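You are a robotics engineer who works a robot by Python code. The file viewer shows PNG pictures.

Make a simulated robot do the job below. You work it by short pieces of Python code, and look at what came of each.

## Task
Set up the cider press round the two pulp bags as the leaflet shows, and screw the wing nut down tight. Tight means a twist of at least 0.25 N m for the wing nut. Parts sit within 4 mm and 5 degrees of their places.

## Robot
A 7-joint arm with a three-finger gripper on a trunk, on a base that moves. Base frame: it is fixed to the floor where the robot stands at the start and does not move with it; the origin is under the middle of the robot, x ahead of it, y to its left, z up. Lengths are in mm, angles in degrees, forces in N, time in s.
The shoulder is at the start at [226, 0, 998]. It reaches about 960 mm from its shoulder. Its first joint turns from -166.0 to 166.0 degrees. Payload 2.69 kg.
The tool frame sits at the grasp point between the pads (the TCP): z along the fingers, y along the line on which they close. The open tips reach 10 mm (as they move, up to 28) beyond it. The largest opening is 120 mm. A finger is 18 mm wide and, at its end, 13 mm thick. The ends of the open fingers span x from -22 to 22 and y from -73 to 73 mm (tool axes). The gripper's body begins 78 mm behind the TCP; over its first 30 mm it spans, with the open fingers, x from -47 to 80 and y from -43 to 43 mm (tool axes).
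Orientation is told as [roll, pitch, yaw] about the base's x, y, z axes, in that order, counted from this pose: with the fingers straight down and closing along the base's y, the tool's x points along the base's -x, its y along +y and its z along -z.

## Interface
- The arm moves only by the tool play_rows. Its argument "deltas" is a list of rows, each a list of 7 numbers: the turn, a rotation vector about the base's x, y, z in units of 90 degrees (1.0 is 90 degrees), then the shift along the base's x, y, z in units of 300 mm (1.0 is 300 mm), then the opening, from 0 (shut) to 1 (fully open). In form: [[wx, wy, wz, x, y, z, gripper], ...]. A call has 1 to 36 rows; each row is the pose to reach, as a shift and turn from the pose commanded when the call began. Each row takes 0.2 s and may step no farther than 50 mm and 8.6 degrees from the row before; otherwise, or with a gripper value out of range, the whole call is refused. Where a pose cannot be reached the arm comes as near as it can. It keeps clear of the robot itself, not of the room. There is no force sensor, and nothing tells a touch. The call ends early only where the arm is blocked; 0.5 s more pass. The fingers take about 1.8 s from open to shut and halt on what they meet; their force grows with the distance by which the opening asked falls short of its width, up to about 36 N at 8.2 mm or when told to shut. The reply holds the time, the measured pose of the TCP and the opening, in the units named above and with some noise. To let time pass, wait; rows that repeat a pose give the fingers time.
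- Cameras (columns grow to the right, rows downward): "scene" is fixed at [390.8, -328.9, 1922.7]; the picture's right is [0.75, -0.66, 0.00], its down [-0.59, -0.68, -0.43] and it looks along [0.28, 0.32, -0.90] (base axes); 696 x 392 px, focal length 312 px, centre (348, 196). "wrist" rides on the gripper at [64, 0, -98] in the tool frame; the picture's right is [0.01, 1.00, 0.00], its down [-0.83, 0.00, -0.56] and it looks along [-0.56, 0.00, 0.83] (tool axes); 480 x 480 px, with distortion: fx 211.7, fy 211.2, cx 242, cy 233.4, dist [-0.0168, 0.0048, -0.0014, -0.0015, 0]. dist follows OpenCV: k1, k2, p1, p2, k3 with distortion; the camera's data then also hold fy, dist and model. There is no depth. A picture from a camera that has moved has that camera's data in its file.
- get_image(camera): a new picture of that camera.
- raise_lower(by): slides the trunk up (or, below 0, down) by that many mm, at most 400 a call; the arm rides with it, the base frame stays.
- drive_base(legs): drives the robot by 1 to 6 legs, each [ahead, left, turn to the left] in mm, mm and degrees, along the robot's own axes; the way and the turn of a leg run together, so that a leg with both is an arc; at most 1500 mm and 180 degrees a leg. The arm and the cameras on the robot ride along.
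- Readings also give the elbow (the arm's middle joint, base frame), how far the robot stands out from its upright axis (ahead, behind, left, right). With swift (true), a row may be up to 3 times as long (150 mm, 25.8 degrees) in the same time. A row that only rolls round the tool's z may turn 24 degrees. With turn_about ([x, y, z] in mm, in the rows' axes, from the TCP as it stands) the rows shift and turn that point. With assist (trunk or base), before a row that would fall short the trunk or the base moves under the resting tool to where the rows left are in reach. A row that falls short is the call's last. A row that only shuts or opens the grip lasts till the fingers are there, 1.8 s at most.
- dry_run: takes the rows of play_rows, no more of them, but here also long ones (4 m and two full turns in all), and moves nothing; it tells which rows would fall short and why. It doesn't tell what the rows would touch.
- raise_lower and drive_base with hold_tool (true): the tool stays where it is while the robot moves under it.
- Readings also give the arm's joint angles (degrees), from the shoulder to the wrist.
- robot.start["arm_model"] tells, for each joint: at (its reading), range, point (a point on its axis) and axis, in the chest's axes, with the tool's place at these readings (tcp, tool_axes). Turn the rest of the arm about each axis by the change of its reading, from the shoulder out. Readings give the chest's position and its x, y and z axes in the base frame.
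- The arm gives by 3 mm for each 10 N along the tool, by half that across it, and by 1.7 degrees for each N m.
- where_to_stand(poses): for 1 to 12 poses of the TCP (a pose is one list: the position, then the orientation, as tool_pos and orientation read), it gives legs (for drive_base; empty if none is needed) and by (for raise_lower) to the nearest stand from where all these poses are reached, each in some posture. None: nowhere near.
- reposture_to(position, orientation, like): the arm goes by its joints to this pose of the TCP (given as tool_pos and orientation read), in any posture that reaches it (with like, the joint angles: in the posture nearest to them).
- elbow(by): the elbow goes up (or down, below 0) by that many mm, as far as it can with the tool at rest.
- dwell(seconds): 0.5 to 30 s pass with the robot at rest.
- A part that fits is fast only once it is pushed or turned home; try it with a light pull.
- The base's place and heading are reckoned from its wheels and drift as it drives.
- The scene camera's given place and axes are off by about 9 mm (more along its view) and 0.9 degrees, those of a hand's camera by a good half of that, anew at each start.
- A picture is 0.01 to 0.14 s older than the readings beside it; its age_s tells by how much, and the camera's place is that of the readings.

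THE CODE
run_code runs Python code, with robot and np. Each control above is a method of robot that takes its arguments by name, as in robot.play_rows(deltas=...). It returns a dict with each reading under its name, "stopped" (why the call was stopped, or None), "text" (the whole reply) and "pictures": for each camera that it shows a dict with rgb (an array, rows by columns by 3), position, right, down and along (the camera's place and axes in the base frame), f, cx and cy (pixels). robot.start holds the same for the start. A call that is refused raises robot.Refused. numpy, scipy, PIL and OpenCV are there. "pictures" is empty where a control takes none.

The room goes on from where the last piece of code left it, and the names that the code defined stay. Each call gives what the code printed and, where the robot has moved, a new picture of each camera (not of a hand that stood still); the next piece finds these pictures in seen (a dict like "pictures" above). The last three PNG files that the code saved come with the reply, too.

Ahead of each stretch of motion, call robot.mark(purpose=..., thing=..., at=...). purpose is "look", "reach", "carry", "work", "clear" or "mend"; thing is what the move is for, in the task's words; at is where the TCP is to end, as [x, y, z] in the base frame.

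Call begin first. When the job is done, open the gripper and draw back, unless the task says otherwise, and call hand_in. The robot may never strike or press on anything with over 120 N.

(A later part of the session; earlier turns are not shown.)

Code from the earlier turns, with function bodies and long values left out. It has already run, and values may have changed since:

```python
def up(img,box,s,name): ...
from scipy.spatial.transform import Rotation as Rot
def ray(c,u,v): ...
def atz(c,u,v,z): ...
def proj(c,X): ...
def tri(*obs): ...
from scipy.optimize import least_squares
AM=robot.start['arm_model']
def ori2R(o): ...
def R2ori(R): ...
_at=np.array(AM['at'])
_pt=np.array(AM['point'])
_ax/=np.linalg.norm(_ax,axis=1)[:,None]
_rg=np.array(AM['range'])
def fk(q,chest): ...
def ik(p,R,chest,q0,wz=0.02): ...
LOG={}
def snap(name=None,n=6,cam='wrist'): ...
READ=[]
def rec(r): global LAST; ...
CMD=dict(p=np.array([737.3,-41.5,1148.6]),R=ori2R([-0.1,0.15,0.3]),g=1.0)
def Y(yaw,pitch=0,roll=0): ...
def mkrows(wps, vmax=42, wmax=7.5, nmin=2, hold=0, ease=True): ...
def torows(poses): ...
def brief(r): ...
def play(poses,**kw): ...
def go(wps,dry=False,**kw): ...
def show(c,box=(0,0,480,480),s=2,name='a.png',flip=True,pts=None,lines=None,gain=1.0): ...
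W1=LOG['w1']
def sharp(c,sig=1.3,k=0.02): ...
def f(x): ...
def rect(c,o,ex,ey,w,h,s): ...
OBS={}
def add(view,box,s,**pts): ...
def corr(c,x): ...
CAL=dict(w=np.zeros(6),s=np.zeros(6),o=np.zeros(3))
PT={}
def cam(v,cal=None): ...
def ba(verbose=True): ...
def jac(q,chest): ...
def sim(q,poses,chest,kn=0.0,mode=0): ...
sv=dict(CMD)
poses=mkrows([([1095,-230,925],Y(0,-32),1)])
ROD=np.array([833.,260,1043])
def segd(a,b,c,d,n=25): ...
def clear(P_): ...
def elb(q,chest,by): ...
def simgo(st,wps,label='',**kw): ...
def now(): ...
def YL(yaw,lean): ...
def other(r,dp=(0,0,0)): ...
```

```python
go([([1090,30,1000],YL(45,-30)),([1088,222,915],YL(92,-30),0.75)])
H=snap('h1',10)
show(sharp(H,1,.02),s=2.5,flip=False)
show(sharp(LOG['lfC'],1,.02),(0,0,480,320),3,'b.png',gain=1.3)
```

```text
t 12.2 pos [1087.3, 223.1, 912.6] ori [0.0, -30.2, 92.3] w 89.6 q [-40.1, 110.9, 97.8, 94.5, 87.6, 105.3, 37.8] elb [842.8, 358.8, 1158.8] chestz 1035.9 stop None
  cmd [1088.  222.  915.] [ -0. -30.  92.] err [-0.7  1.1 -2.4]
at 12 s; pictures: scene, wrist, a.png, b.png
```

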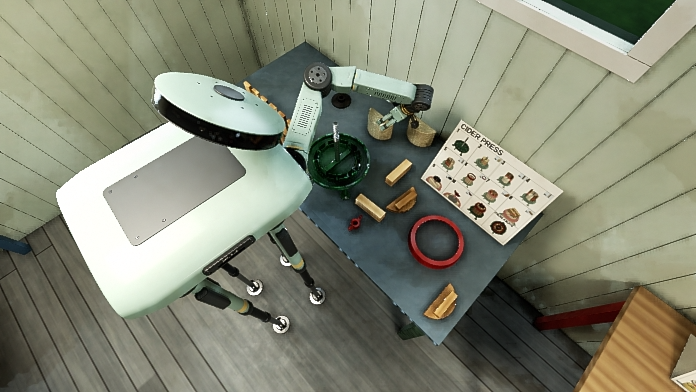

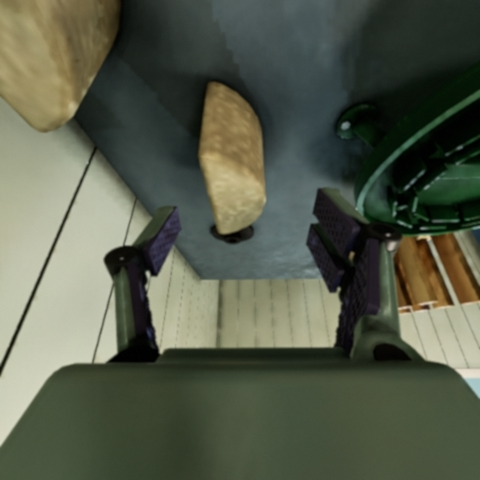

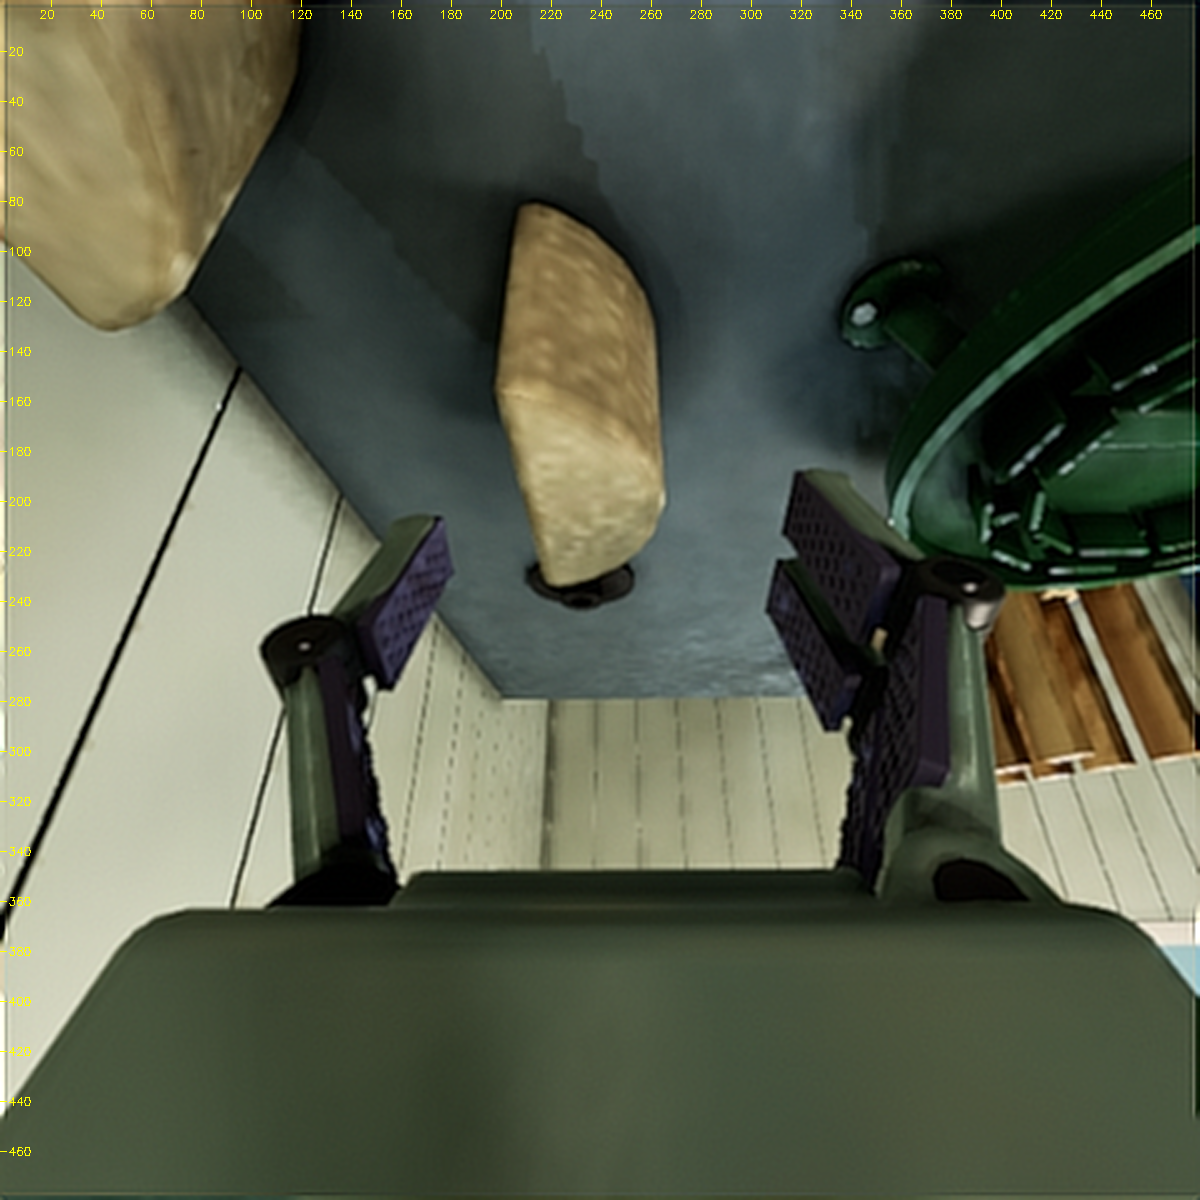

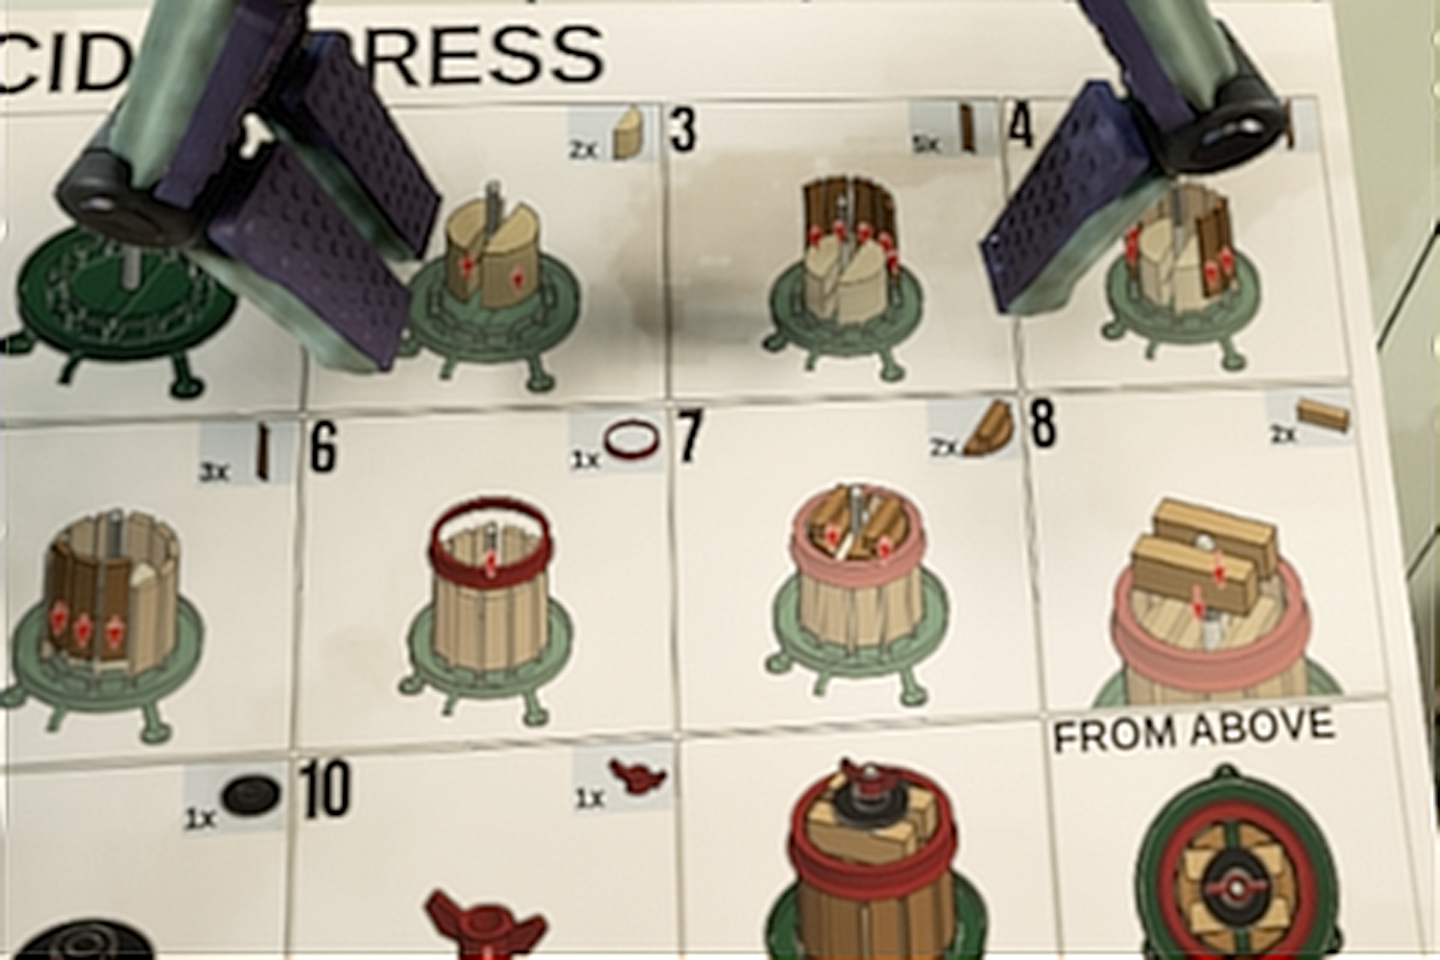

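```python
def camR(c):
    R=np.array([c['right'],c['down'],c['along']]).T;U,_,Vt=np.linalg.svd(R);return U@Vt
for p,R,c in READ:
    print((R.T@(c['position']-p)).round(1),Rot.from_matrix(R.T@camR(c)).as_euler('zyx',degrees=True).round(2))
show(sharp(LOG['lfC'],1,.02),(90,195,180,310),8,'a.png',flip=False,gain=1.6)
show(sharp(LOG['lfC'],1,.02),(320,180,430,320),8,'b.png',flip=False,gain=1.6)
show(sharp(H,1,.02),(160,70,340,300),6,'c.png',flip=False,gain=1.2)
```

```text
[ 64.1   0.3 -99. ] [ 89.58 -33.72  -0.28]
at 12 s; pictures: a.png, b.png, c.png
```

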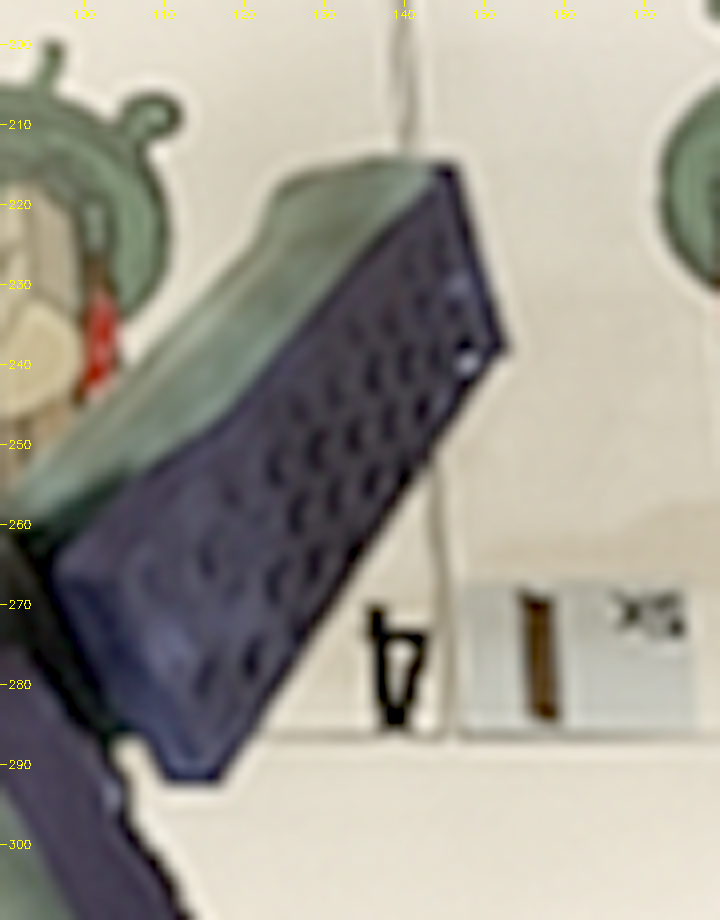

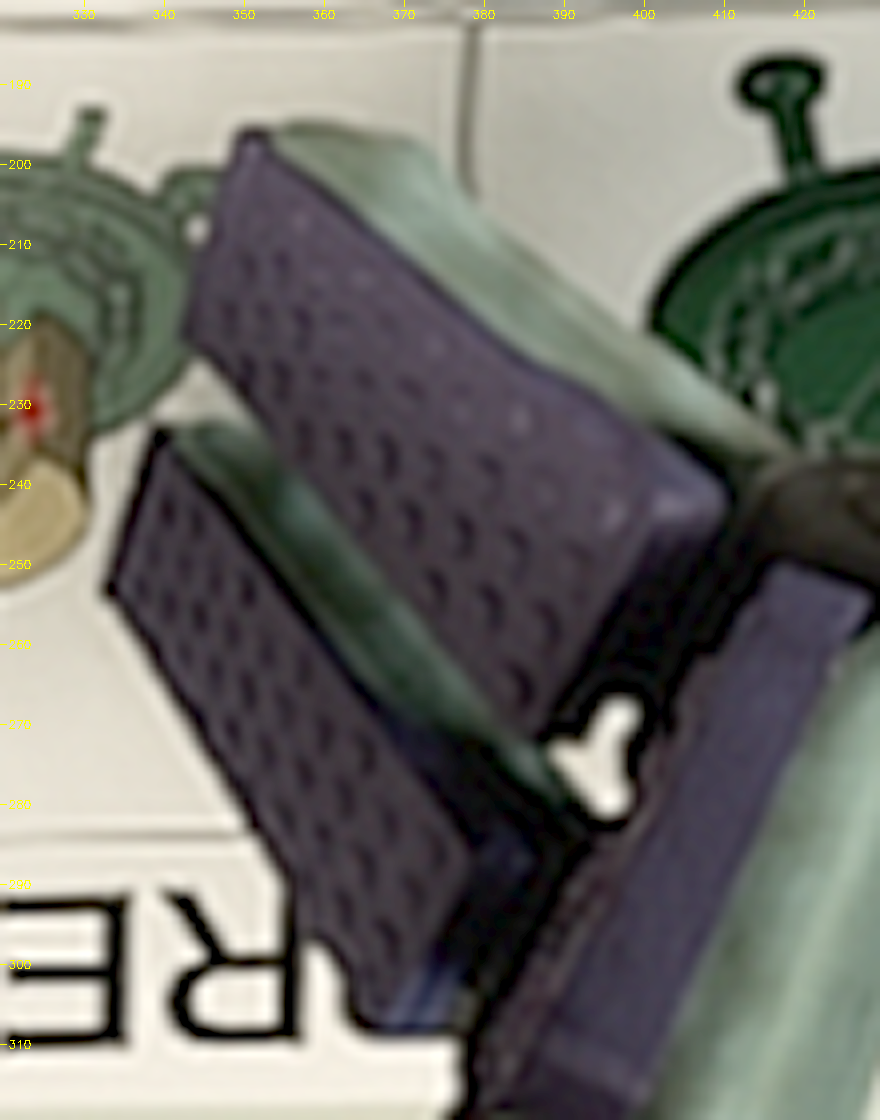

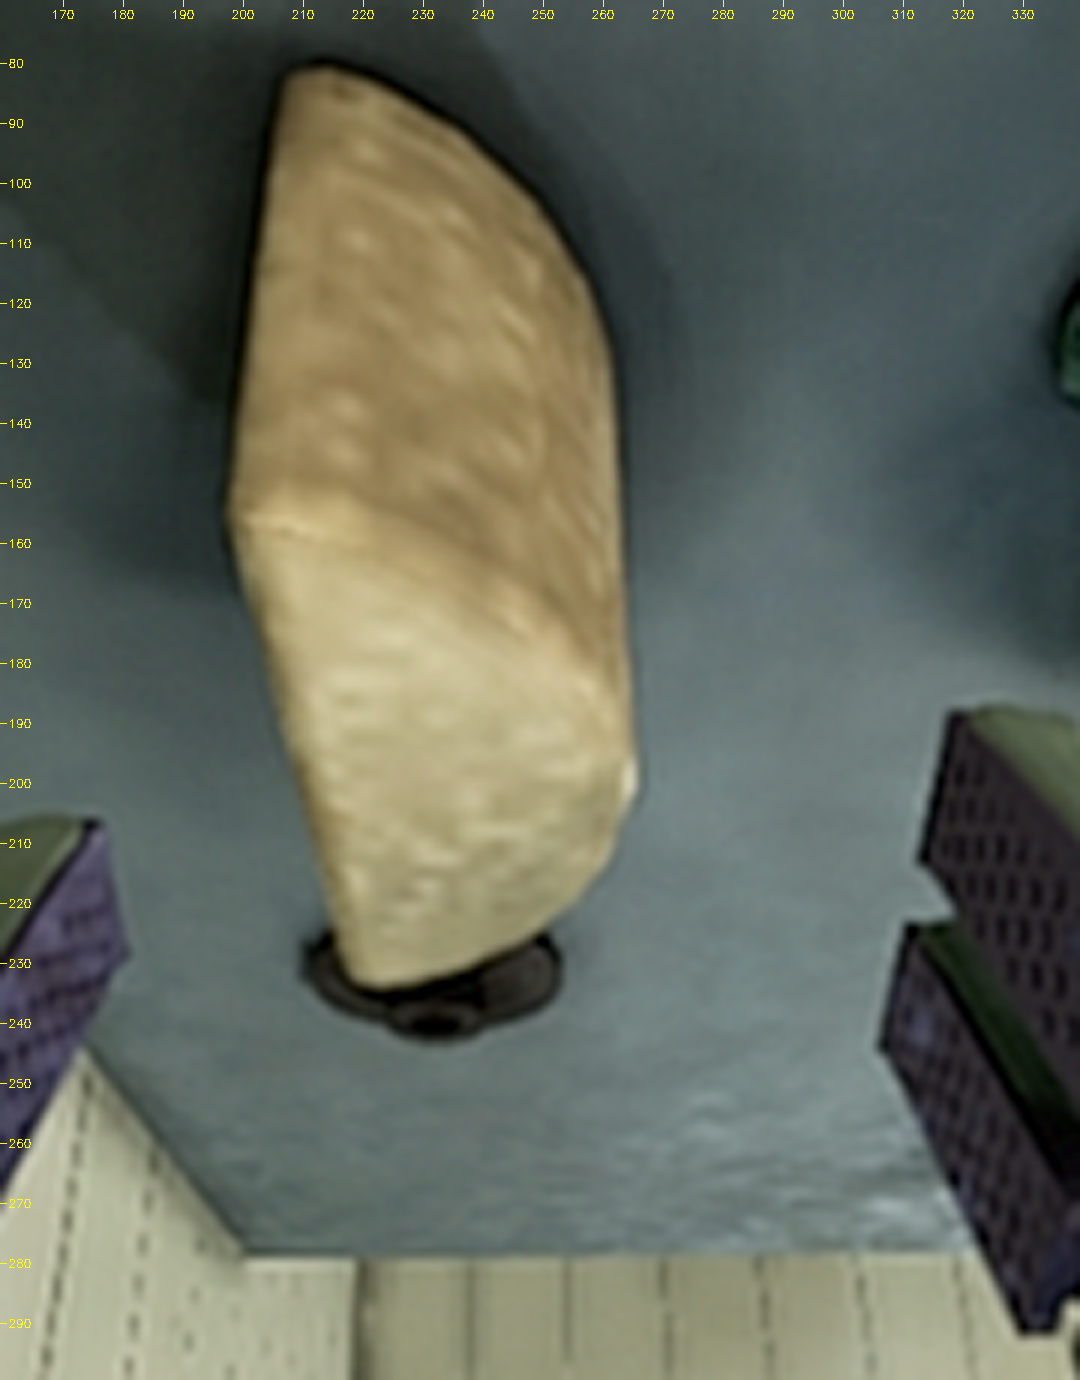

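```python
for v,p,o in [('w0',[450.0,-212.0,1149.6],(-0.2,0.1,0)),('w1',[738.6,-41.4,1148.2],(-0.1,0.2,0.3)),('lfA',[1094.3,-228.6,923.8],(0.2,-32,0)),('lfB',[1094.2,-228.8,962.5],(0.1,-32.1,0)),('lfC',[1143.7,-228.8,962.5],(0.2,-32,0.2)),('h1',[1087.3,223.1,912.6],(0,-30.2,92.3))]:
    LOG[v]['rp']=np.array(p);LOG[v]['rR']=ori2R(o)
_snap=snap
def snap(name=None,n=8,cam='wrist'):
    c=_snap(name,n,cam);c['rp']=np.array(LAST['tool_pos']);c['rR']=ori2R(LAST['orientation']);c['width']=LAST['width'];c['cp']=CMD['p'].copy();c['cR']=CMD['R'].copy();return c
def mount(pr=False):
    global MT,MR
    vs=[c for c in LOG.values() if 'rp' in c and 'dist' in c]
    T=np.array([c['rR'].T@(c['position']-c['rp']) for c in vs]);Rr=Rot.from_matrix([c['rR'].T@camR(c) for c in vs])
    MT=T.mean(0);MR=Rr.mean().as_matrix()
    if pr: print(T.round(1),Rr.as_euler('zyx',degrees=True).round(2))
    print('mount',MT.round(2),T.std(0).round(2))
mount(True)
def toolpose(c):
    c=LOG[c] if isinstance(c,str) else c
    R=camR(c)@MR.T;return c['position']-R@MT,R
def toolcam(c=None,cal=None):
    d=dict(LOG['h1'] if c is None else (LOG[c] if isinstance(c,str) else c));d['position']=MT.copy();d['right'],d['down'],d['along']=MR.T;d.pop('old',None)
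    return corr(d,(cal or CAL)['w'])
zp=lambda box,s,X,Yy:(box[0]+X/s-.5,box[1]+Yy/s-.5)
FU=np.array([zp((90,195),8,455,163),zp((90,195),8,509,349),zp((320,180),8,238,130),zp((320,180),8,183,338),zp((320,180),8,154,429),zp((320,180),8,102,593)])
FX=np.array([[9,-60,10],[-9,-60,10],[22,60,10],[4,60,10],[-4,60,10],[-22,60,10.]])
print((proj(toolcam(),FX)-FU).round(1))
def f(x): return np.r_[(proj(toolcam(cal=dict(w=x)),FX)-FU).ravel()/.4,x[:3]/4,(x[3:]-CAL['w'][3:])/.25]
r=least_squares(f,np.zeros(6));print(r.x.round(2),(r.fun[:12]*.4).round(1))
tc=toolcam(cal=dict(w=r.x));print(tc['position'])
for u,X in zip(FU,FX):
    o,d=ray(tc,*u);print((o+d*(X[1]-o[1])/d[1]).round(1))
```

```text
[[ 66.2   0.8 -98.4]
 [ 63.    0.5 -98.3]
 [ 64.1   0.3 -99. ]
 [ 64.1  -0.2 -99.6]
 [ 64.    1.5 -97.9]
 [ 62.3   0.4 -99. ]] [[ 8.962e+01 -3.384e+01 -1.600e-01]
 [ 8.979e+01 -3.381e+01 -1.100e-01]
 [ 8.958e+01 -3.372e+01 -2.800e-01]
 [ 8.961e+01 -3.388e+01 -2.200e-01]
 [ 8.991e+01 -3.383e+01  1.300e-01]
 [ 8.988e+01 -3.363e+01 -3.000e-02]]
mount [ 63.94   0.54 -98.68] [1.21 0.53 0.56]
[[-7.7 -5. ]
 [-6.7 -2.5]
 [ 4.4 -6.3]
 [ 2.3 -3.5]
 [ 2.4 -3.4]
 [ 1.7 -1. ]]
[-2.05 -3.48 -7.3  -0.02 -0.28  0.06] [ 0.1 -0.4  0.2  0.5  0.8 -0.7 -0.6  0.3 -0.2 -0.4 -0.4  0.8]
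[  70.88220861   -1.53838953 -102.81789535]
[  8.8 -60.    9.8]
[ -8.5 -60.    9.9]
[21.3 60.  10.6]
[ 4.5 60.   9.5]
[-4.  60.   9.6]
[-21.2  60.    9.9]
at 12 s; pictures: none, as the robot has not moved
```

```python
LOG['w0'].pop('old',None)
GRP={'w0':0,'w1':1,'lfA':1,'lfB':1}
CAL=dict(w=r.x.copy(),s=CAL['s'],o=np.zeros(6))
def cam(v,cal=None):
    cal=cal or CAL
    c=LOG[v] if isinstance(v,str) else v
    if 'dist' not in c: return corr(c,cal['s'])
    d=corr(c,cal['w'])
    if isinstance(v,str) and v in GRP:
        o=cal['o'][3:6]+(cal['o'][:3] if GRP[v]==0 else 0);Rz=Rot.from_euler('z',o[2],degrees=True).as_matrix();c0=np.array([300,170,0])
        d['position']=Rz@(d['position']-c0)+c0+[o[0],o[1],0]
        for k in('right','down','along'): d[k]=Rz@d[k]
    return d
def ba(verbose=True):
    names=[n for n in OBS if len(OBS[n])>1]
    X0=np.array([PT[n] if n in PT else tri(*[(cam(v),*uv) for v,uv in OBS[n].items()])[0] for n in names])
    views=sorted({v for n in names for v in OBS[n]})
    idx={v:[i for i,n in enumerate(names) if v in OBS[n]] for v in views}
    uv={v:np.array([OBS[names[i]][v] for i in idx[v]]) for v in views}
    def f(x,ret=False):
        cal=dict(w=x[:6],s=x[6:12],o=x[12:18]);X=x[18:].reshape(-1,3)
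        e={v:proj(cam(v,cal),X[idx[v]])-uv[v] for v in views}
        if ret: return e
        return np.r_[np.concatenate([e[v].ravel() for v in views])/0.4,(proj(toolcam(cal=cal),FX)-FU).ravel()/.6,x[:3]/5,x[3:6]/.35,x[6:9]/7,x[9:12]/.6,x[12:18]/[4,4,.4,1.5,1.5,.2]]
    r=least_squares(f,np.r_[CAL['w'],CAL['s'],CAL['o'],X0.ravel()],loss='soft_l1',f_scale=2)
    CAL.update(w=r.x[:6],s=r.x[6:12],o=r.x[12:18])
    for n,X in zip(names,r.x[18:].reshape(-1,3)): PT[n]=X
    sd=np.sqrt(np.diag(np.linalg.inv(r.jac.T@r.jac)))
    print({k:v.round(2) for k,v in CAL.items()},'sd',sd[:6].round(2))
    e=f(r.x,True);print({v:round(float(np.sqrt((e[v]**2).mean())),2) for v in views})
    for v in views:
        for i,ee in zip(idx[v],e[v]):
            if np.abs(ee).max()>1.3: print('  big',v,names[i],ee.round(1))
    if verbose: print({n:PT[n].round(1).tolist() for n in names})
del OBS['h1FL']['w0']
add('h1',(160,70),6,cBL=(243,1256),wash=(435,1024))
add('s0',(190,40),4,cBL=(462,8),wash=(605,228))
ba()
def pdist(P2,uv):
    a=P2[:-1][None];b=P2[1:][None];q=np.array(uv,float)[:,None];d=b-a
    t=np.clip(((q-a)*d).sum(2)/np.maximum((d*d).sum(2),1e-12),0,1);e=q-(a+t[...,None]*d);n=np.linalg.norm(e,axis=2);i=n.argmin(1);k=np.arange(len(i))
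    sg=np.sign(d[0,i,0]*e[k,i,1]-d[0,i,1]*e[k,i,0]);return n[k,i]*sg
def fit(model,x0,obs,prior=None,pr=True):
    x0=np.array(x0,float);cams={o[0]:(cam(o[0]) if isinstance(o[0],str) else o[0]) for o in obs}
    def f(x):
        M=model(x);res=[]
        for v,n,uv in obs:
            Pm=np.atleast_2d(M[n](cams[v]) if callable(M[n]) else M[n]);P2=proj(cams[v],Pm)
            res.append((P2-np.array(uv)).ravel() if len(Pm)==1 else pdist(P2,uv))
        if prior is not None: res.append((x-x0)/np.array(prior)*.5)
        return np.concatenate(res)
    r=least_squares(f,x0,loss='soft_l1',f_scale=1)
    if pr: print('fit',r.x.round(2),'sd',(.5*np.sqrt(np.diag(np.linalg.pinv(r.jac.T@r.jac)))).round(1),'rms',np.sqrt((r.fun**2).mean()).round(2),'max',np.abs(r.fun).max().round(1))
    return r.x
def Z(box,s,*pts): return [zp(box,s,*p) for p in pts]
def u2(a): return np.array([np.cos(np.radians(a)),np.sin(np.radians(a)),0])
EZ=np.array([0,0,1.])
def bagm(x):
    cx,cy,a,R,d,zt,zb=x   # arc centre, direction of the bulge
    c=np.array([cx,cy,0]);h=np.degrees(np.arccos(d/R));arc=np.array([c+R*u2(a+t) for t in np.linspace(-h,h,40)])
    return dict(top=arc+zt*EZ,bot=arc+zb*EZ,ch=arc[[0,-1]]+zt*EZ)
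hb=((160,70),6);sb=((340,95),9);wb=((215,85),6)
B1=fit(bagm,[1128,292,183,70,10,836,722],[
 ('h1','ch',Z(*hb,(252,600),(285,720),(315,840),(333,920))),('h1','top',Z(*hb,(450,975),(530,938),(600,872),(636,790),(590,660),(500,590),(400,550))),('h1','bot',Z(*hb,(370,75),(460,122),(545,203),(595,290))),
 ('s0','ch',Z(*sb,(320,136),(380,181),(450,235))),('s0','top',Z(*sb,(259,175),(270,215),(330,268),(400,287),(450,283))),('s0','bot',Z(*sb,(255,335),(300,382),(370,407),(430,402)))],prior=[20,20,10,10,3,10,10])
B2=fit(bagm,[1246,144,183,*B1[3:]],[
 ('w1','ch',Z(*wb,(430,1367),(520,1366),(610,1364))),('w1','top',Z(*wb,(420,1318),(470,1295),(530,1290),(590,1305))),('w1','bot',Z(*wb,(390,1185),(440,1157),(490,1150),(560,1165))),
 ('s0','ch',Z(*sb,(700,205),(760,250),(830,305))),('s0','top',Z(*sb,(641,250),(660,290),(720,333),(790,350),(830,348))),('s0','bot',Z(*sb,(608,385),(650,440),(720,467),(790,462)))],prior=[20,20,10,.5,.5,2,2])
show(dict(cam('h1')),(0,0,340,300),4,'a.png',flip=False,lines=list(bagm(B1).values())+list(bagm(B2).values()))
show(sharp(H,1,.02),(330,50,480,250),6,'b.png',flip=False,gain=1.8)
show(sharp(W1,1,.02),(305,85,465,245),7,'c.png',flip=False,gain=1.8)
```

```text
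{'w': array([-3.48, -3.13, -7.17,  0.16,  0.23,  0.27]), 's': array([ -1.17,   1.03, -11.55,   1.05,  -0.32,  -0.33]), 'o': array([ 2.3 ,  6.51,  0.03,  1.5 ,  0.2 , -0.44])} sd [0.46 0.36 0.37 0.13 0.15 0.14]
{'h1': 0.22, 'lfA': 0.03, 's0': 0.26, 'w0': 0.24, 'w1': 0.12}
{'b1FL': [1069.9, 78.8, 784.7], 'b1FR': [1072.2, 42.6, 783.2], 'b1NR': [940.7, 36.3, 780.1], 'b1NL': [939.0, 71.4, 781.1], 'b2FL': [819.3, 93.1, 750.7], 'b2FR': [826.6, -46.8, 780.6], 'b2NR': [792.3, -51.5, 777.2], 'b2NL': [776.2, 80.9, 777.8], 'nut': [710.0, 7.1, 758.4], 'g2L': [1231.8, 206.8, 838.7], 'g2R': [1236.2, 71.3, 837.5], 'g1R': [1120.9, 220.7, 844.5], 'h1NL': [879.5, -43.6, 773.2], 'h1NR': [878.5, -68.3, 773.4], 'h1FR': [979.6, -72.8, 780.6], 'h1FL': [992.0, -47.0, 763.1], 'p1N': [858.9, -20.2, 740.7], 'p1F': [1012.7, -26.7, 748.4], 'lBL': [1072.1, -17.6, 735.9], 'lTL': [1223.3, -12.1, 1004.6], 'lTR': [1244.4, -435.0, 1004.6], 'lBR': [1096.6, -446.5, 735.3], 'cFR': [635.3, -516.1, 721.7], 'rod': [828.9, 256.3, 1049.0], 'cBL': [1235.5, 1029.5, 735.4], 'wash': [1097.9, 552.6, 766.4]}
fit [1130.56  296.02  183.04   68.61   11.65  843.38  743.06] sd [1.3 1.6 0.4 1.3 1.3 1.1 2. ] rms 0.69 max 1.9
fit [1243.32  137.24  181.35   68.7    11.52  840.76  742.78] sd [1.5 1.3 1.6 0.5 0.5 1.4 1.6] rms 0.44 max 1.3
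at 12 s; pictures: a.png, b.png, c.png
```

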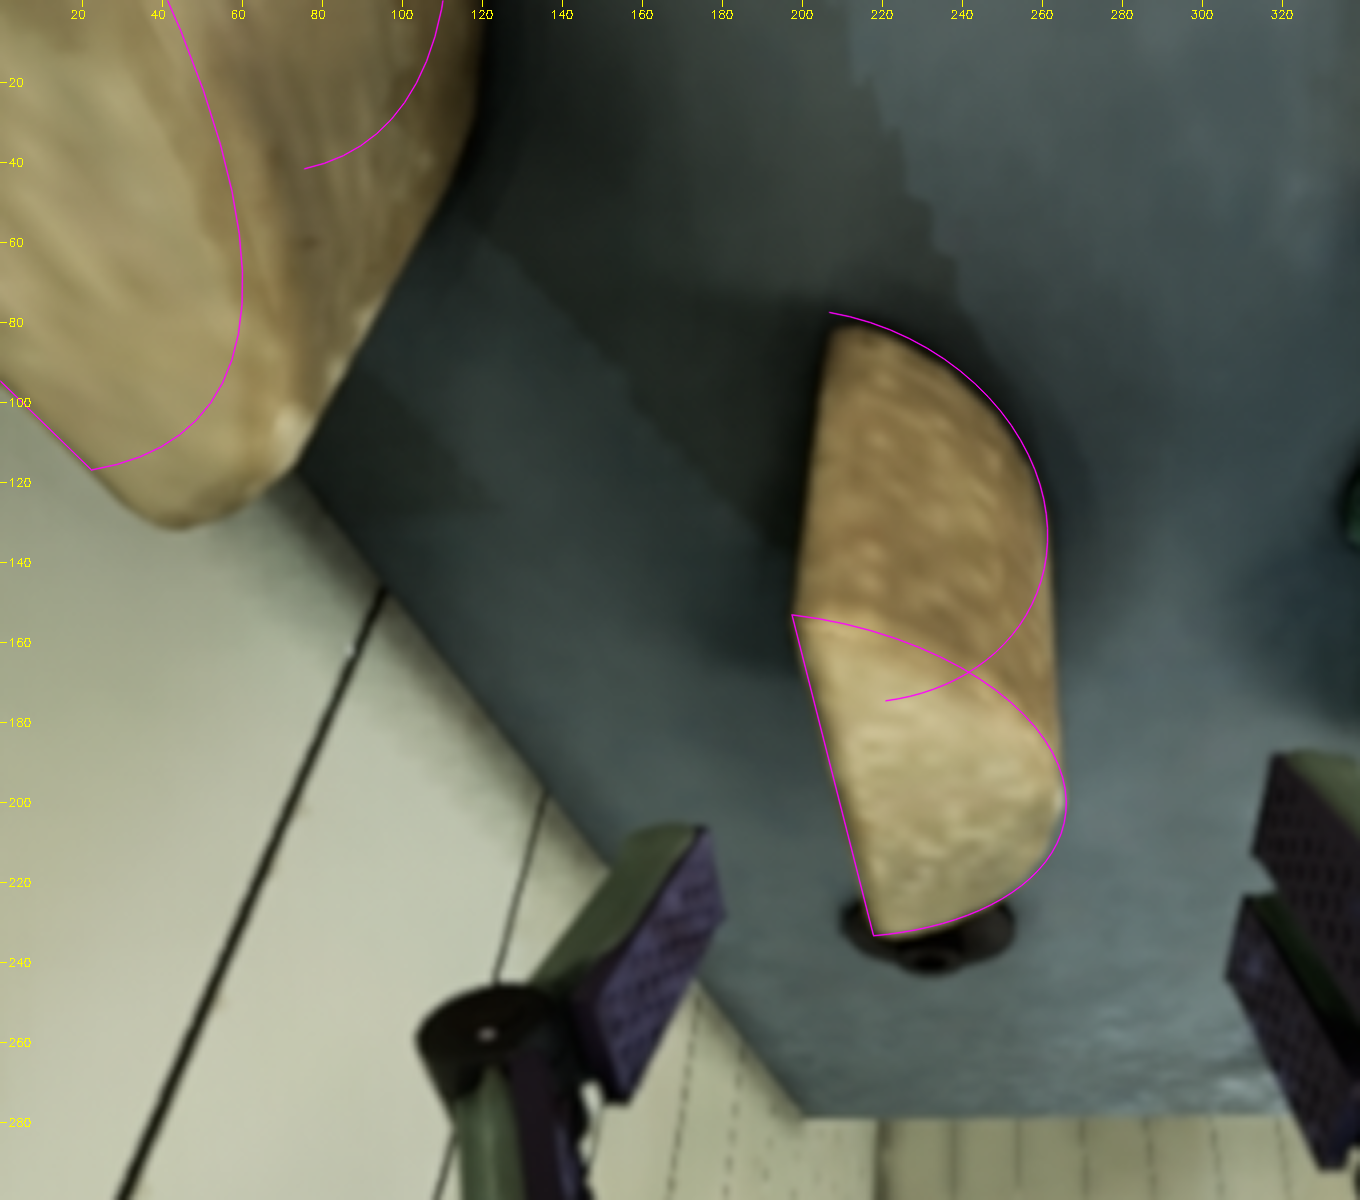

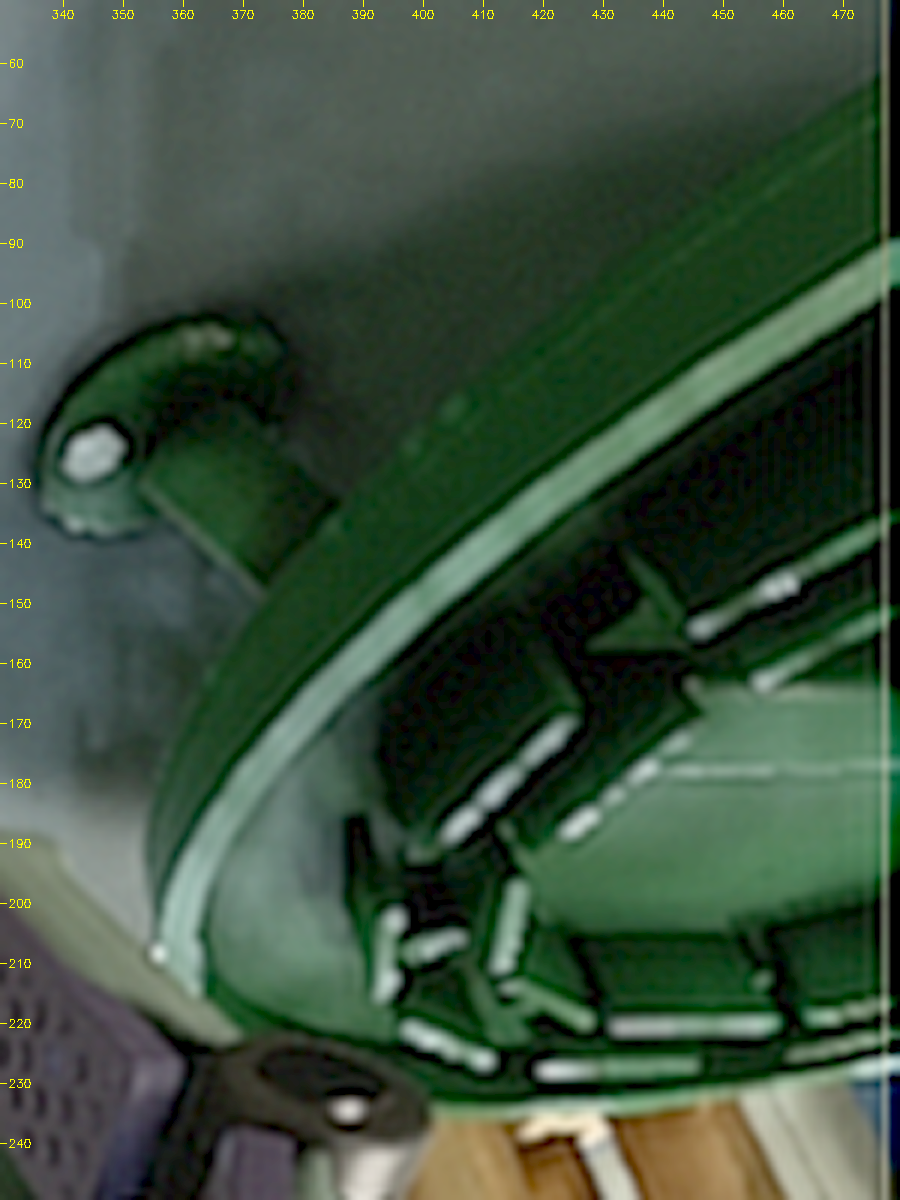

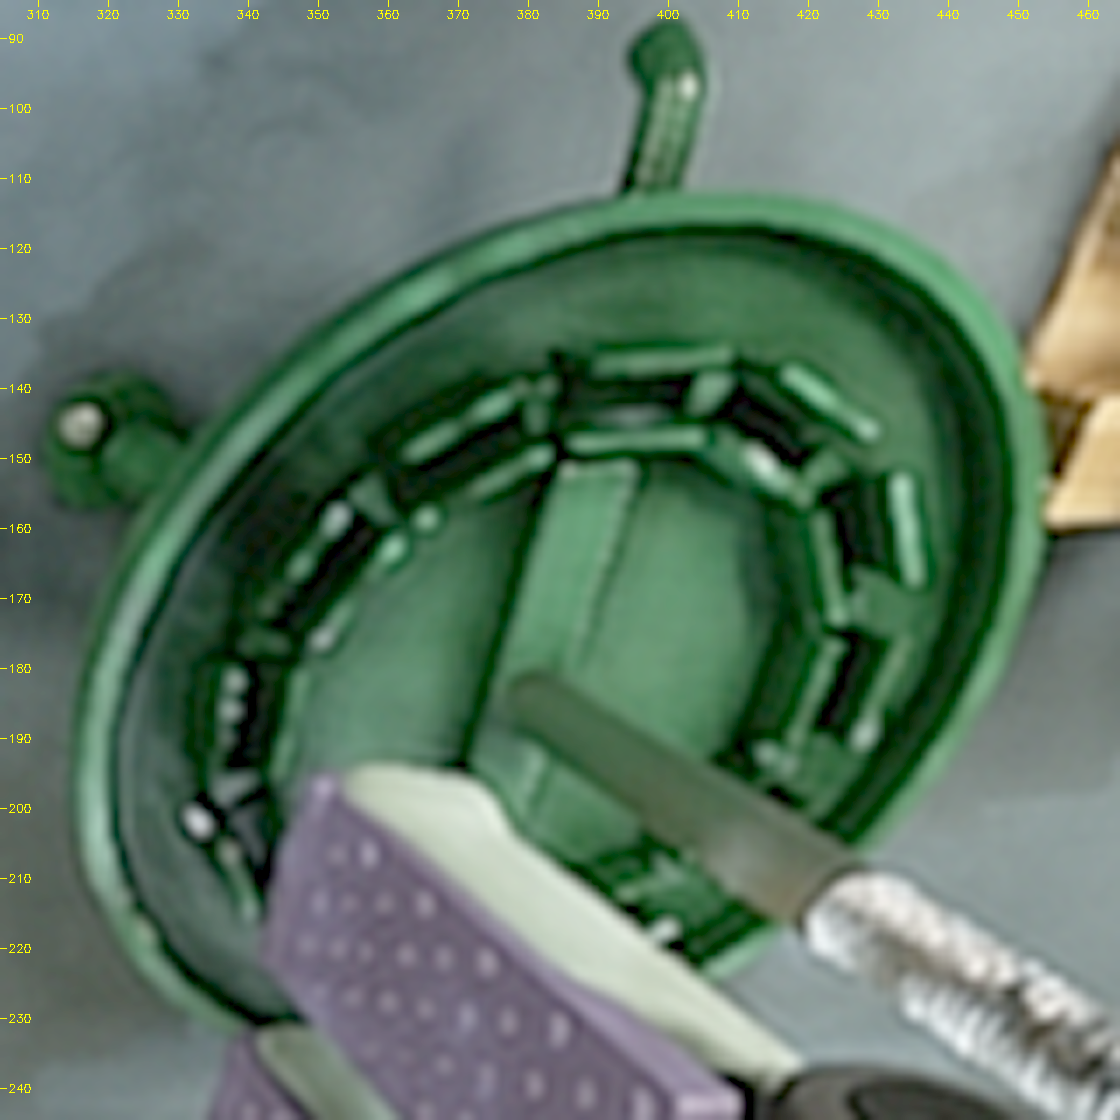

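```python
def rodedges(c0,rr,z0,z1):
    def mk(sg):
        def g(c):
            d=np.array([c0[0],c0[1],0])-c['position']*[1,1,0];L=np.linalg.norm(d);d/=L;n=np.array([-d[1],d[0],0])
            p=np.array([c0[0],c0[1],0])+rr*(sg*n*np.sqrt(1-(rr/L)**2)-d*rr/L)
            return p+np.linspace(z0,z1,12)[:,None]*EZ
        return g
    return mk(1),mk(-1)
def circ(c,R,z,n=120): return np.array([c[0],c[1],z])+R*np.array([u2(t) for t in np.linspace(0,360,n+1)])
def pressm(x):
    cx,cy,a,Rr,zr,ro,ri,zs,rr=x;c=np.array([cx,cy,0]);M={}
    M['rim']=circ(c,Rr,zr)
    for k in range(12):
        u=u2(a+30*k);t=u2(a+30*k+90)
        M['o%d'%k]=c+ro*u+zs*EZ+np.linspace(-22,22,3)[:,None]*t;M['i%d'%k]=c+ri*u+zs*EZ+np.linspace(-22,22,3)[:,None]*t
    M['axis']=c+np.linspace(790,1060,12)[:,None]*EZ
    M['rodL'],M['rodR']=rodedges(c,rr,790,1060)
    return M
PAR=dict(bag=np.array([68.6,11,843,735]),b1=B1[:3].copy(),b2=B2[:3].copy(),press=np.array([829,256,3,125,825,90,74,825,8.]),zt=np.array([730.]))
MOD=dict(bag1=lambda p:bagm(np.r_[p['b1'],p['bag'][:3],p['zt']]),bag2=lambda p:bagm(np.r_[p['b2'],p['bag'][:3],p['zt']]),press=lambda p:pressm(p['press']))
DEP=dict(bag1=['b1','bag','zt'],bag2=['b2','bag','zt'],press=['press'])
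CO=[]  # (model, view, curve, points, sigma)
def co(m,v,box,s,sig=.5,**cs):
    for n,p in cs.items(): CO.append((m,v,n.rstrip('_'),np.array(Z(box,s,*p)),sig))
co('bag1','h1',*hb,1.,ch=[(252,600),(285,720),(315,840),(333,920)],top=[(450,975),(530,938),(600,872),(636,790)],bot=[(370,75),(460,122),(545,203),(595,290)])
co('bag1','s0',*sb,.7,ch=[(320,136),(380,181),(450,235)],top=[(259,175),(270,215),(330,268),(400,287),(450,283)],bot=[(255,335),(300,382),(370,407),(430,402)])
co('bag2','w1',*wb,.7,ch=[(430,1367),(520,1366),(610,1364)],top=[(420,1318),(470,1295),(530,1290),(590,1305)],bot=[(390,1185),(440,1157),(490,1150),(560,1165)])
co('bag2','s0',*sb,.7,ch=[(700,205),(760,250),(830,305)],top=[(641,250),(660,290),(720,333),(790,350),(830,348)],bot=[(608,385),(650,440),(720,467),(790,462)])
co('bag2','h1',(0,0),4,2.,ch=[(10,390),(100,485)],top=[(230,515),(290,470)],bot=[(478,40),(474,110)])
co('press','w1',(305,85),7,o6=[(595,360),(730,354)],i6=[(570,441),(700,436)],o5=[(788,372),(875,435)],i5=[(715,437),(803,492)],o4=[(902,478),(915,580)],i4=[(820,505),(838,620)],o3=[(895,645),(862,742)],i3=[(835,642),(790,758)],o7=[(405,455),(522,388)],i7=[(470,492),(548,455)],o8=[(275,600),(343,510)],i8=[(320,645),(398,545)],
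   rim=[(700,208),(850,225),(980,320),(1040,450),(1020,620),(920,780),(760,955),(560,235),(420,285),(250,415),(140,570),(95,760),(105,880),(170,985)],rodL=[(560,680),(700,765),(830,850)],rodR=[(520,735),(650,825),(780,910)])
co('press','h1',(330,50),6,rim=[(880,268),(700,385),(500,530),(350,660),(240,790),(182,920)],o0=[(445,835),(575,720)],i0=[(565,835),(690,738)],o11=[(695,630),(890,520)],i11=[(755,685),(890,615)],o1=[(395,910),(385,995)],i1=[(520,885),(503,970)],o2=[(405,1028),(495,1062)],i2=[(505,988),(590,1022)],o3=[(540,1070),(700,1065)],i3=[(612,1027),(778,1025)],i4=[(808,1018),(885,1005)],o4=[(790,1055),(885,1037)])
co('press','s0',(220,70),8,rim=[(688,710),(727,835),(833,918),(940,944),(1076,918),(1163,826),(1192,720),(1158,605),(1057,529),(853,519),(765,566),(707,644)],axis=[(925,430),(928,560),(935,700)])
from scipy.sparse import lil_matrix
VP={}  # small per-view pose errors
_cam0=cam
def cam(v,cal=None,vp=None):
    d=_cam0(v,cal)
    if isinstance(v,str):
        e=(VP if vp is None else vp).get(v)
        if e is not None: d=corr(d,e)
    return d
PRI={}
def solve(verbose=False,vs=(.4,.08)):
    names=[n for n in OBS if len(OBS[n])>1]
    views=sorted({v for n in names for v in OBS[n]}|{c[1] for c in CO})
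    V=dict(w=CAL['w'],s=CAL['s'],o=CAL['o']);V.update(PAR)
    for n in names: V['pt_'+n]=PT[n] if n in PT else tri(*[(cam(v),*uv) for v,uv in OBS[n].items()])[0]
    for v in views:
        if 'dist' in LOG[v]: V['vp_'+v]=VP.get(v,np.zeros(6))
    sl={};i=0
    for k in V: sl[k]=slice(i,i+len(V[k]));i+=len(V[k])
    def cdep(v): return (['w','vp_'+v]+(['o'] if v in GRP else [])) if 'dist' in LOG[v] else ['s']
    def getcam(v,p): return cam(v,p,{v:p['vp_'+v]} if 'vp_'+v in p else {})
    blocks=[]
    for v in views:
        ns=[n for n in names if v in OBS[n]]
        if ns: blocks.append(('pts '+v,cdep(v)+['pt_'+n for n in ns],lambda p,v=v,ns=ns:(proj(getcam(v,p),[p['pt_'+n] for n in ns])-[OBS[n][v] for n in ns]).ravel()/.4))
        for m in MOD:
            cs=[c for c in CO if c[0]==m and c[1]==v]
            if cs:
                def g(p,m=m,v=v,cs=cs):
                    M=MOD[m](p);c=getcam(v,p);o=[]
                    for _,_,n,uv,sig in cs:
                        Pm=np.atleast_2d(M[n](c) if callable(M[n]) else M[n]);P2=proj(c,Pm)
                        o.append(((P2-uv).ravel() if len(Pm)==1 else pdist(P2,uv))/sig)
                    return np.concatenate(o)
                blocks.append((m+' '+v,cdep(v)+DEP[m],g))
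        if 'vp_'+v in V: blocks.append(('vp '+v,['vp_'+v],lambda p,v=v:p['vp_'+v]/np.repeat(vs,3)))
    blocks.append(('fing',['w'],lambda p:(proj(toolcam(cal=p),FX)-FU).ravel()/.6))
    blocks.append(('pri',['w','s','o'],lambda p:np.r_[p['w']/[5,5,5,.4,.4,.4],p['s']/[7,7,9,.7,.7,.7],p['o']/[4,4,.4,1.5,1.5,.2]]))
    blocks.append(('table',['zt','pt_cFR','pt_cBL','pt_rod','press'],lambda p:np.r_[p['pt_cFR'][2]-p['zt'],p['pt_cBL'][2]-p['zt'],p['pt_rod'][:2]-p['press'][:2]]/1.))
    for k,(d,g) in PRI.items(): blocks.append((k,d,g))
    un=lambda x:{k:x[sl[k]] for k in V}
    x=np.concatenate([np.array(V[k],float) for k in V])
    def res(x): p=un(x);return [b[2](p) for b in blocks]
    def jacf(x):
        p=un(x.copy());rs=res(x);J=np.zeros((sum(map(len,rs)),len(x)));i=0
        for b,r0 in zip(blocks,rs):
            for k in set(b[1]):
                for j in range(len(p[k])):
                    p[k][j]+=1e-3;J[i:i+len(r0),sl[k].start+j]=(b[2](p)-r0)/1e-3;p[k][j]-=1e-3
            i+=len(r0)
        return J
    r=least_squares(lambda x:np.concatenate(res(x)),x,jacf,loss='soft_l1',f_scale=2,max_nfev=25)
    p=un(r.x);sd=un(np.sqrt(np.diag(np.linalg.pinv(r.jac.T@r.jac))))
    for k in('w','s','o'): CAL[k]=p[k]
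    for k in PAR: PAR[k]=p[k]
    for n in names: PT[n]=p['pt_'+n]
    for v in views:
        if 'vp_'+v in p: VP[v]=p['vp_'+v]
    for k in ['w','s','o']+list(PAR): print(k,p[k].round(2),'sd',sd[k].round(1))
    print({b[0]:round(float(np.sqrt((e**2).mean())),1) for b,e in zip(blocks,res(r.x))})
    if verbose: print({n:PT[n].round(1).tolist() for n in names})
solve(True)
```

```text
code19:61: RuntimeWarning: invalid value encountered in arccos
  c=np.array([cx,cy,0]);h=np.degrees(np.arccos(d/R));arc=np.array([c+R*u2(a+t) for t in np.linspace(-h,h,40)])
code20:87: RuntimeWarning: invalid value encountered in sqrt
  p=un(r.x);sd=un(np.sqrt(np.diag(np.linalg.pinv(r.jac.T@r.jac))))
w [-3.58 -2.95 -7.49  0.22  0.26  0.1 ] sd [0.4 0.3 0.4 0.1 0.1 0.1]
s [-2.53  0.29  0.92  1.23 -0.43 -0.74] sd [4.5 4.2 3.5 0.2 0.2 0.2]
o [ 7.81  6.67  0.09  0.38  3.94 -0.06] sd [2.  2.4 0.2 1.2 2.  0.1]
bag [ 73.47  14.64 836.74 123.61] sd [2.  2.1 1.8 nan]
b1 [1134.33  303.37  183.41] sd [2.2 2.  0.9]
b2 [1251.04  150.37  182.09] sd [2.9 1.5 1.6]
press [823.92 257.12   3.94 134.11 825.11  98.    77.94 831.77   8.71] sd [1.  1.1 0.5 0.5 1.  0.4 0.3 1.  0.4]
zt [735.45] sd [2.3]
{'pts h1': 0.9, 'bag1 h1': 0.7, 'bag2 h1': 0.6, 'press h1': 0.9, 'vp h1': 0.7, 'pts lfA': 0.1, 'vp lfA': 0.3, 'pts s0': 0.8, 'bag1 s0': 0.5, 'bag2 s0': 0.7, 'press s0': 1.1, 'pts w0': 0.6, 'vp w0': 0.2, 'pts w1': 0.3, 'bag2 w1': 0.9, 'press w1': 1.2, 'vp w1': 0.8, 'fing': 0.9, 'pri': 1.1, 'table': 0.6}
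{'b1FL': [1065.0, 86.0, 789.9], 'b1FR': [1067.5, 50.1, 788.7], 'b1NR': [937.0, 42.6, 786.3], 'b1NL': [935.2, 77.3, 787.1], 'b2FL': [815.4, 96.4, 761.1], 'b2FR': [824.7, -40.6, 787.6], 'b2NR': [790.9, -45.5, 784.5], 'b2NL': [773.5, 84.5, 786.5], 'nut': [709.2, 11.4, 766.0], 'g2L': [1226.2, 215.0, 841.5], 'g2R': [1230.6, 80.2, 841.3], 'g1R': [1116.0, 227.9, 847.1], 'h1NL': [877.0, -36.9, 780.1], 'h1NR': [876.2, -61.3, 780.3], 'h1FR': [976.2, -64.8, 787.1], 'h1FL': [988.7, -39.3, 769.2], 'p1N': [856.4, -14.0, 748.1], 'p1F': [1009.2, -19.1, 754.4], 'lBL': [1067.6, -9.5, 742.4], 'lTL': [1221.5, -2.7, 1003.7], 'lTR': [1243.1, -421.3, 1004.4], 'lBR': [1096.2, -432.6, 741.7], 'cFR': [639.8, -502.3, 734.5], 'rod': [823.9, 257.4, 1051.9], 'cBL': [1231.5, 1034.0, 734.9], 'wash': [1096.9, 563.5, 760.5]}
at 12 s; pictures: none, as the robot has not moved
```

```python
PAR['bag']=PAR['bag'][:3]
tc=toolcam()
for (X,Yy),y in [((103,820),-44.8),((130,955),-44.8),((950,710),44.8),((878,1047),44.8)]:
    o,d=ray(tc,*zp(*hb,X,Yy));print((o+d*(y-o[1])/d[1]).round(1))
robot.mark(purpose='reach',thing='first pulp bag',at=[1092,266,836])
go([([1092.5,265.5,837],YL(93.2,-30),0.72)])
G=snap('g1')
p,R=toolpose('g1');print('cam-derived',p.round(1),R2ori(R).round(2))
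show(sharp(cam('g1'),1,.02),s=2.5,flip=False,lines=list(MOD['bag1'](PAR).values()))
```

```text
[  8.9 -44.8  21.6]
[ -9.  -44.8  22.4]
[22.  44.8 21.3]
[-21.4  44.8  21.4]
t 13.6 pos [1089.2, 265.1, 835.4] ori [0.1, -30.1, 93.2] w 86.6 q [-43.3, 105.5, 104.0, 95.6, 93.8, 99.0, 37.6] elb [836.2, 385.6, 1122.9] chestz 1035.9 stop None
  cmd [1092.5  265.5  837. ] [  0.  -30.   93.2] err [-3.3 -0.4 -1.6]
cam-derived [1090.6  266.6  835.3] [  0.12 -30.02  93.25]
at 14 s; pictures: scene, wrist, a.png
```

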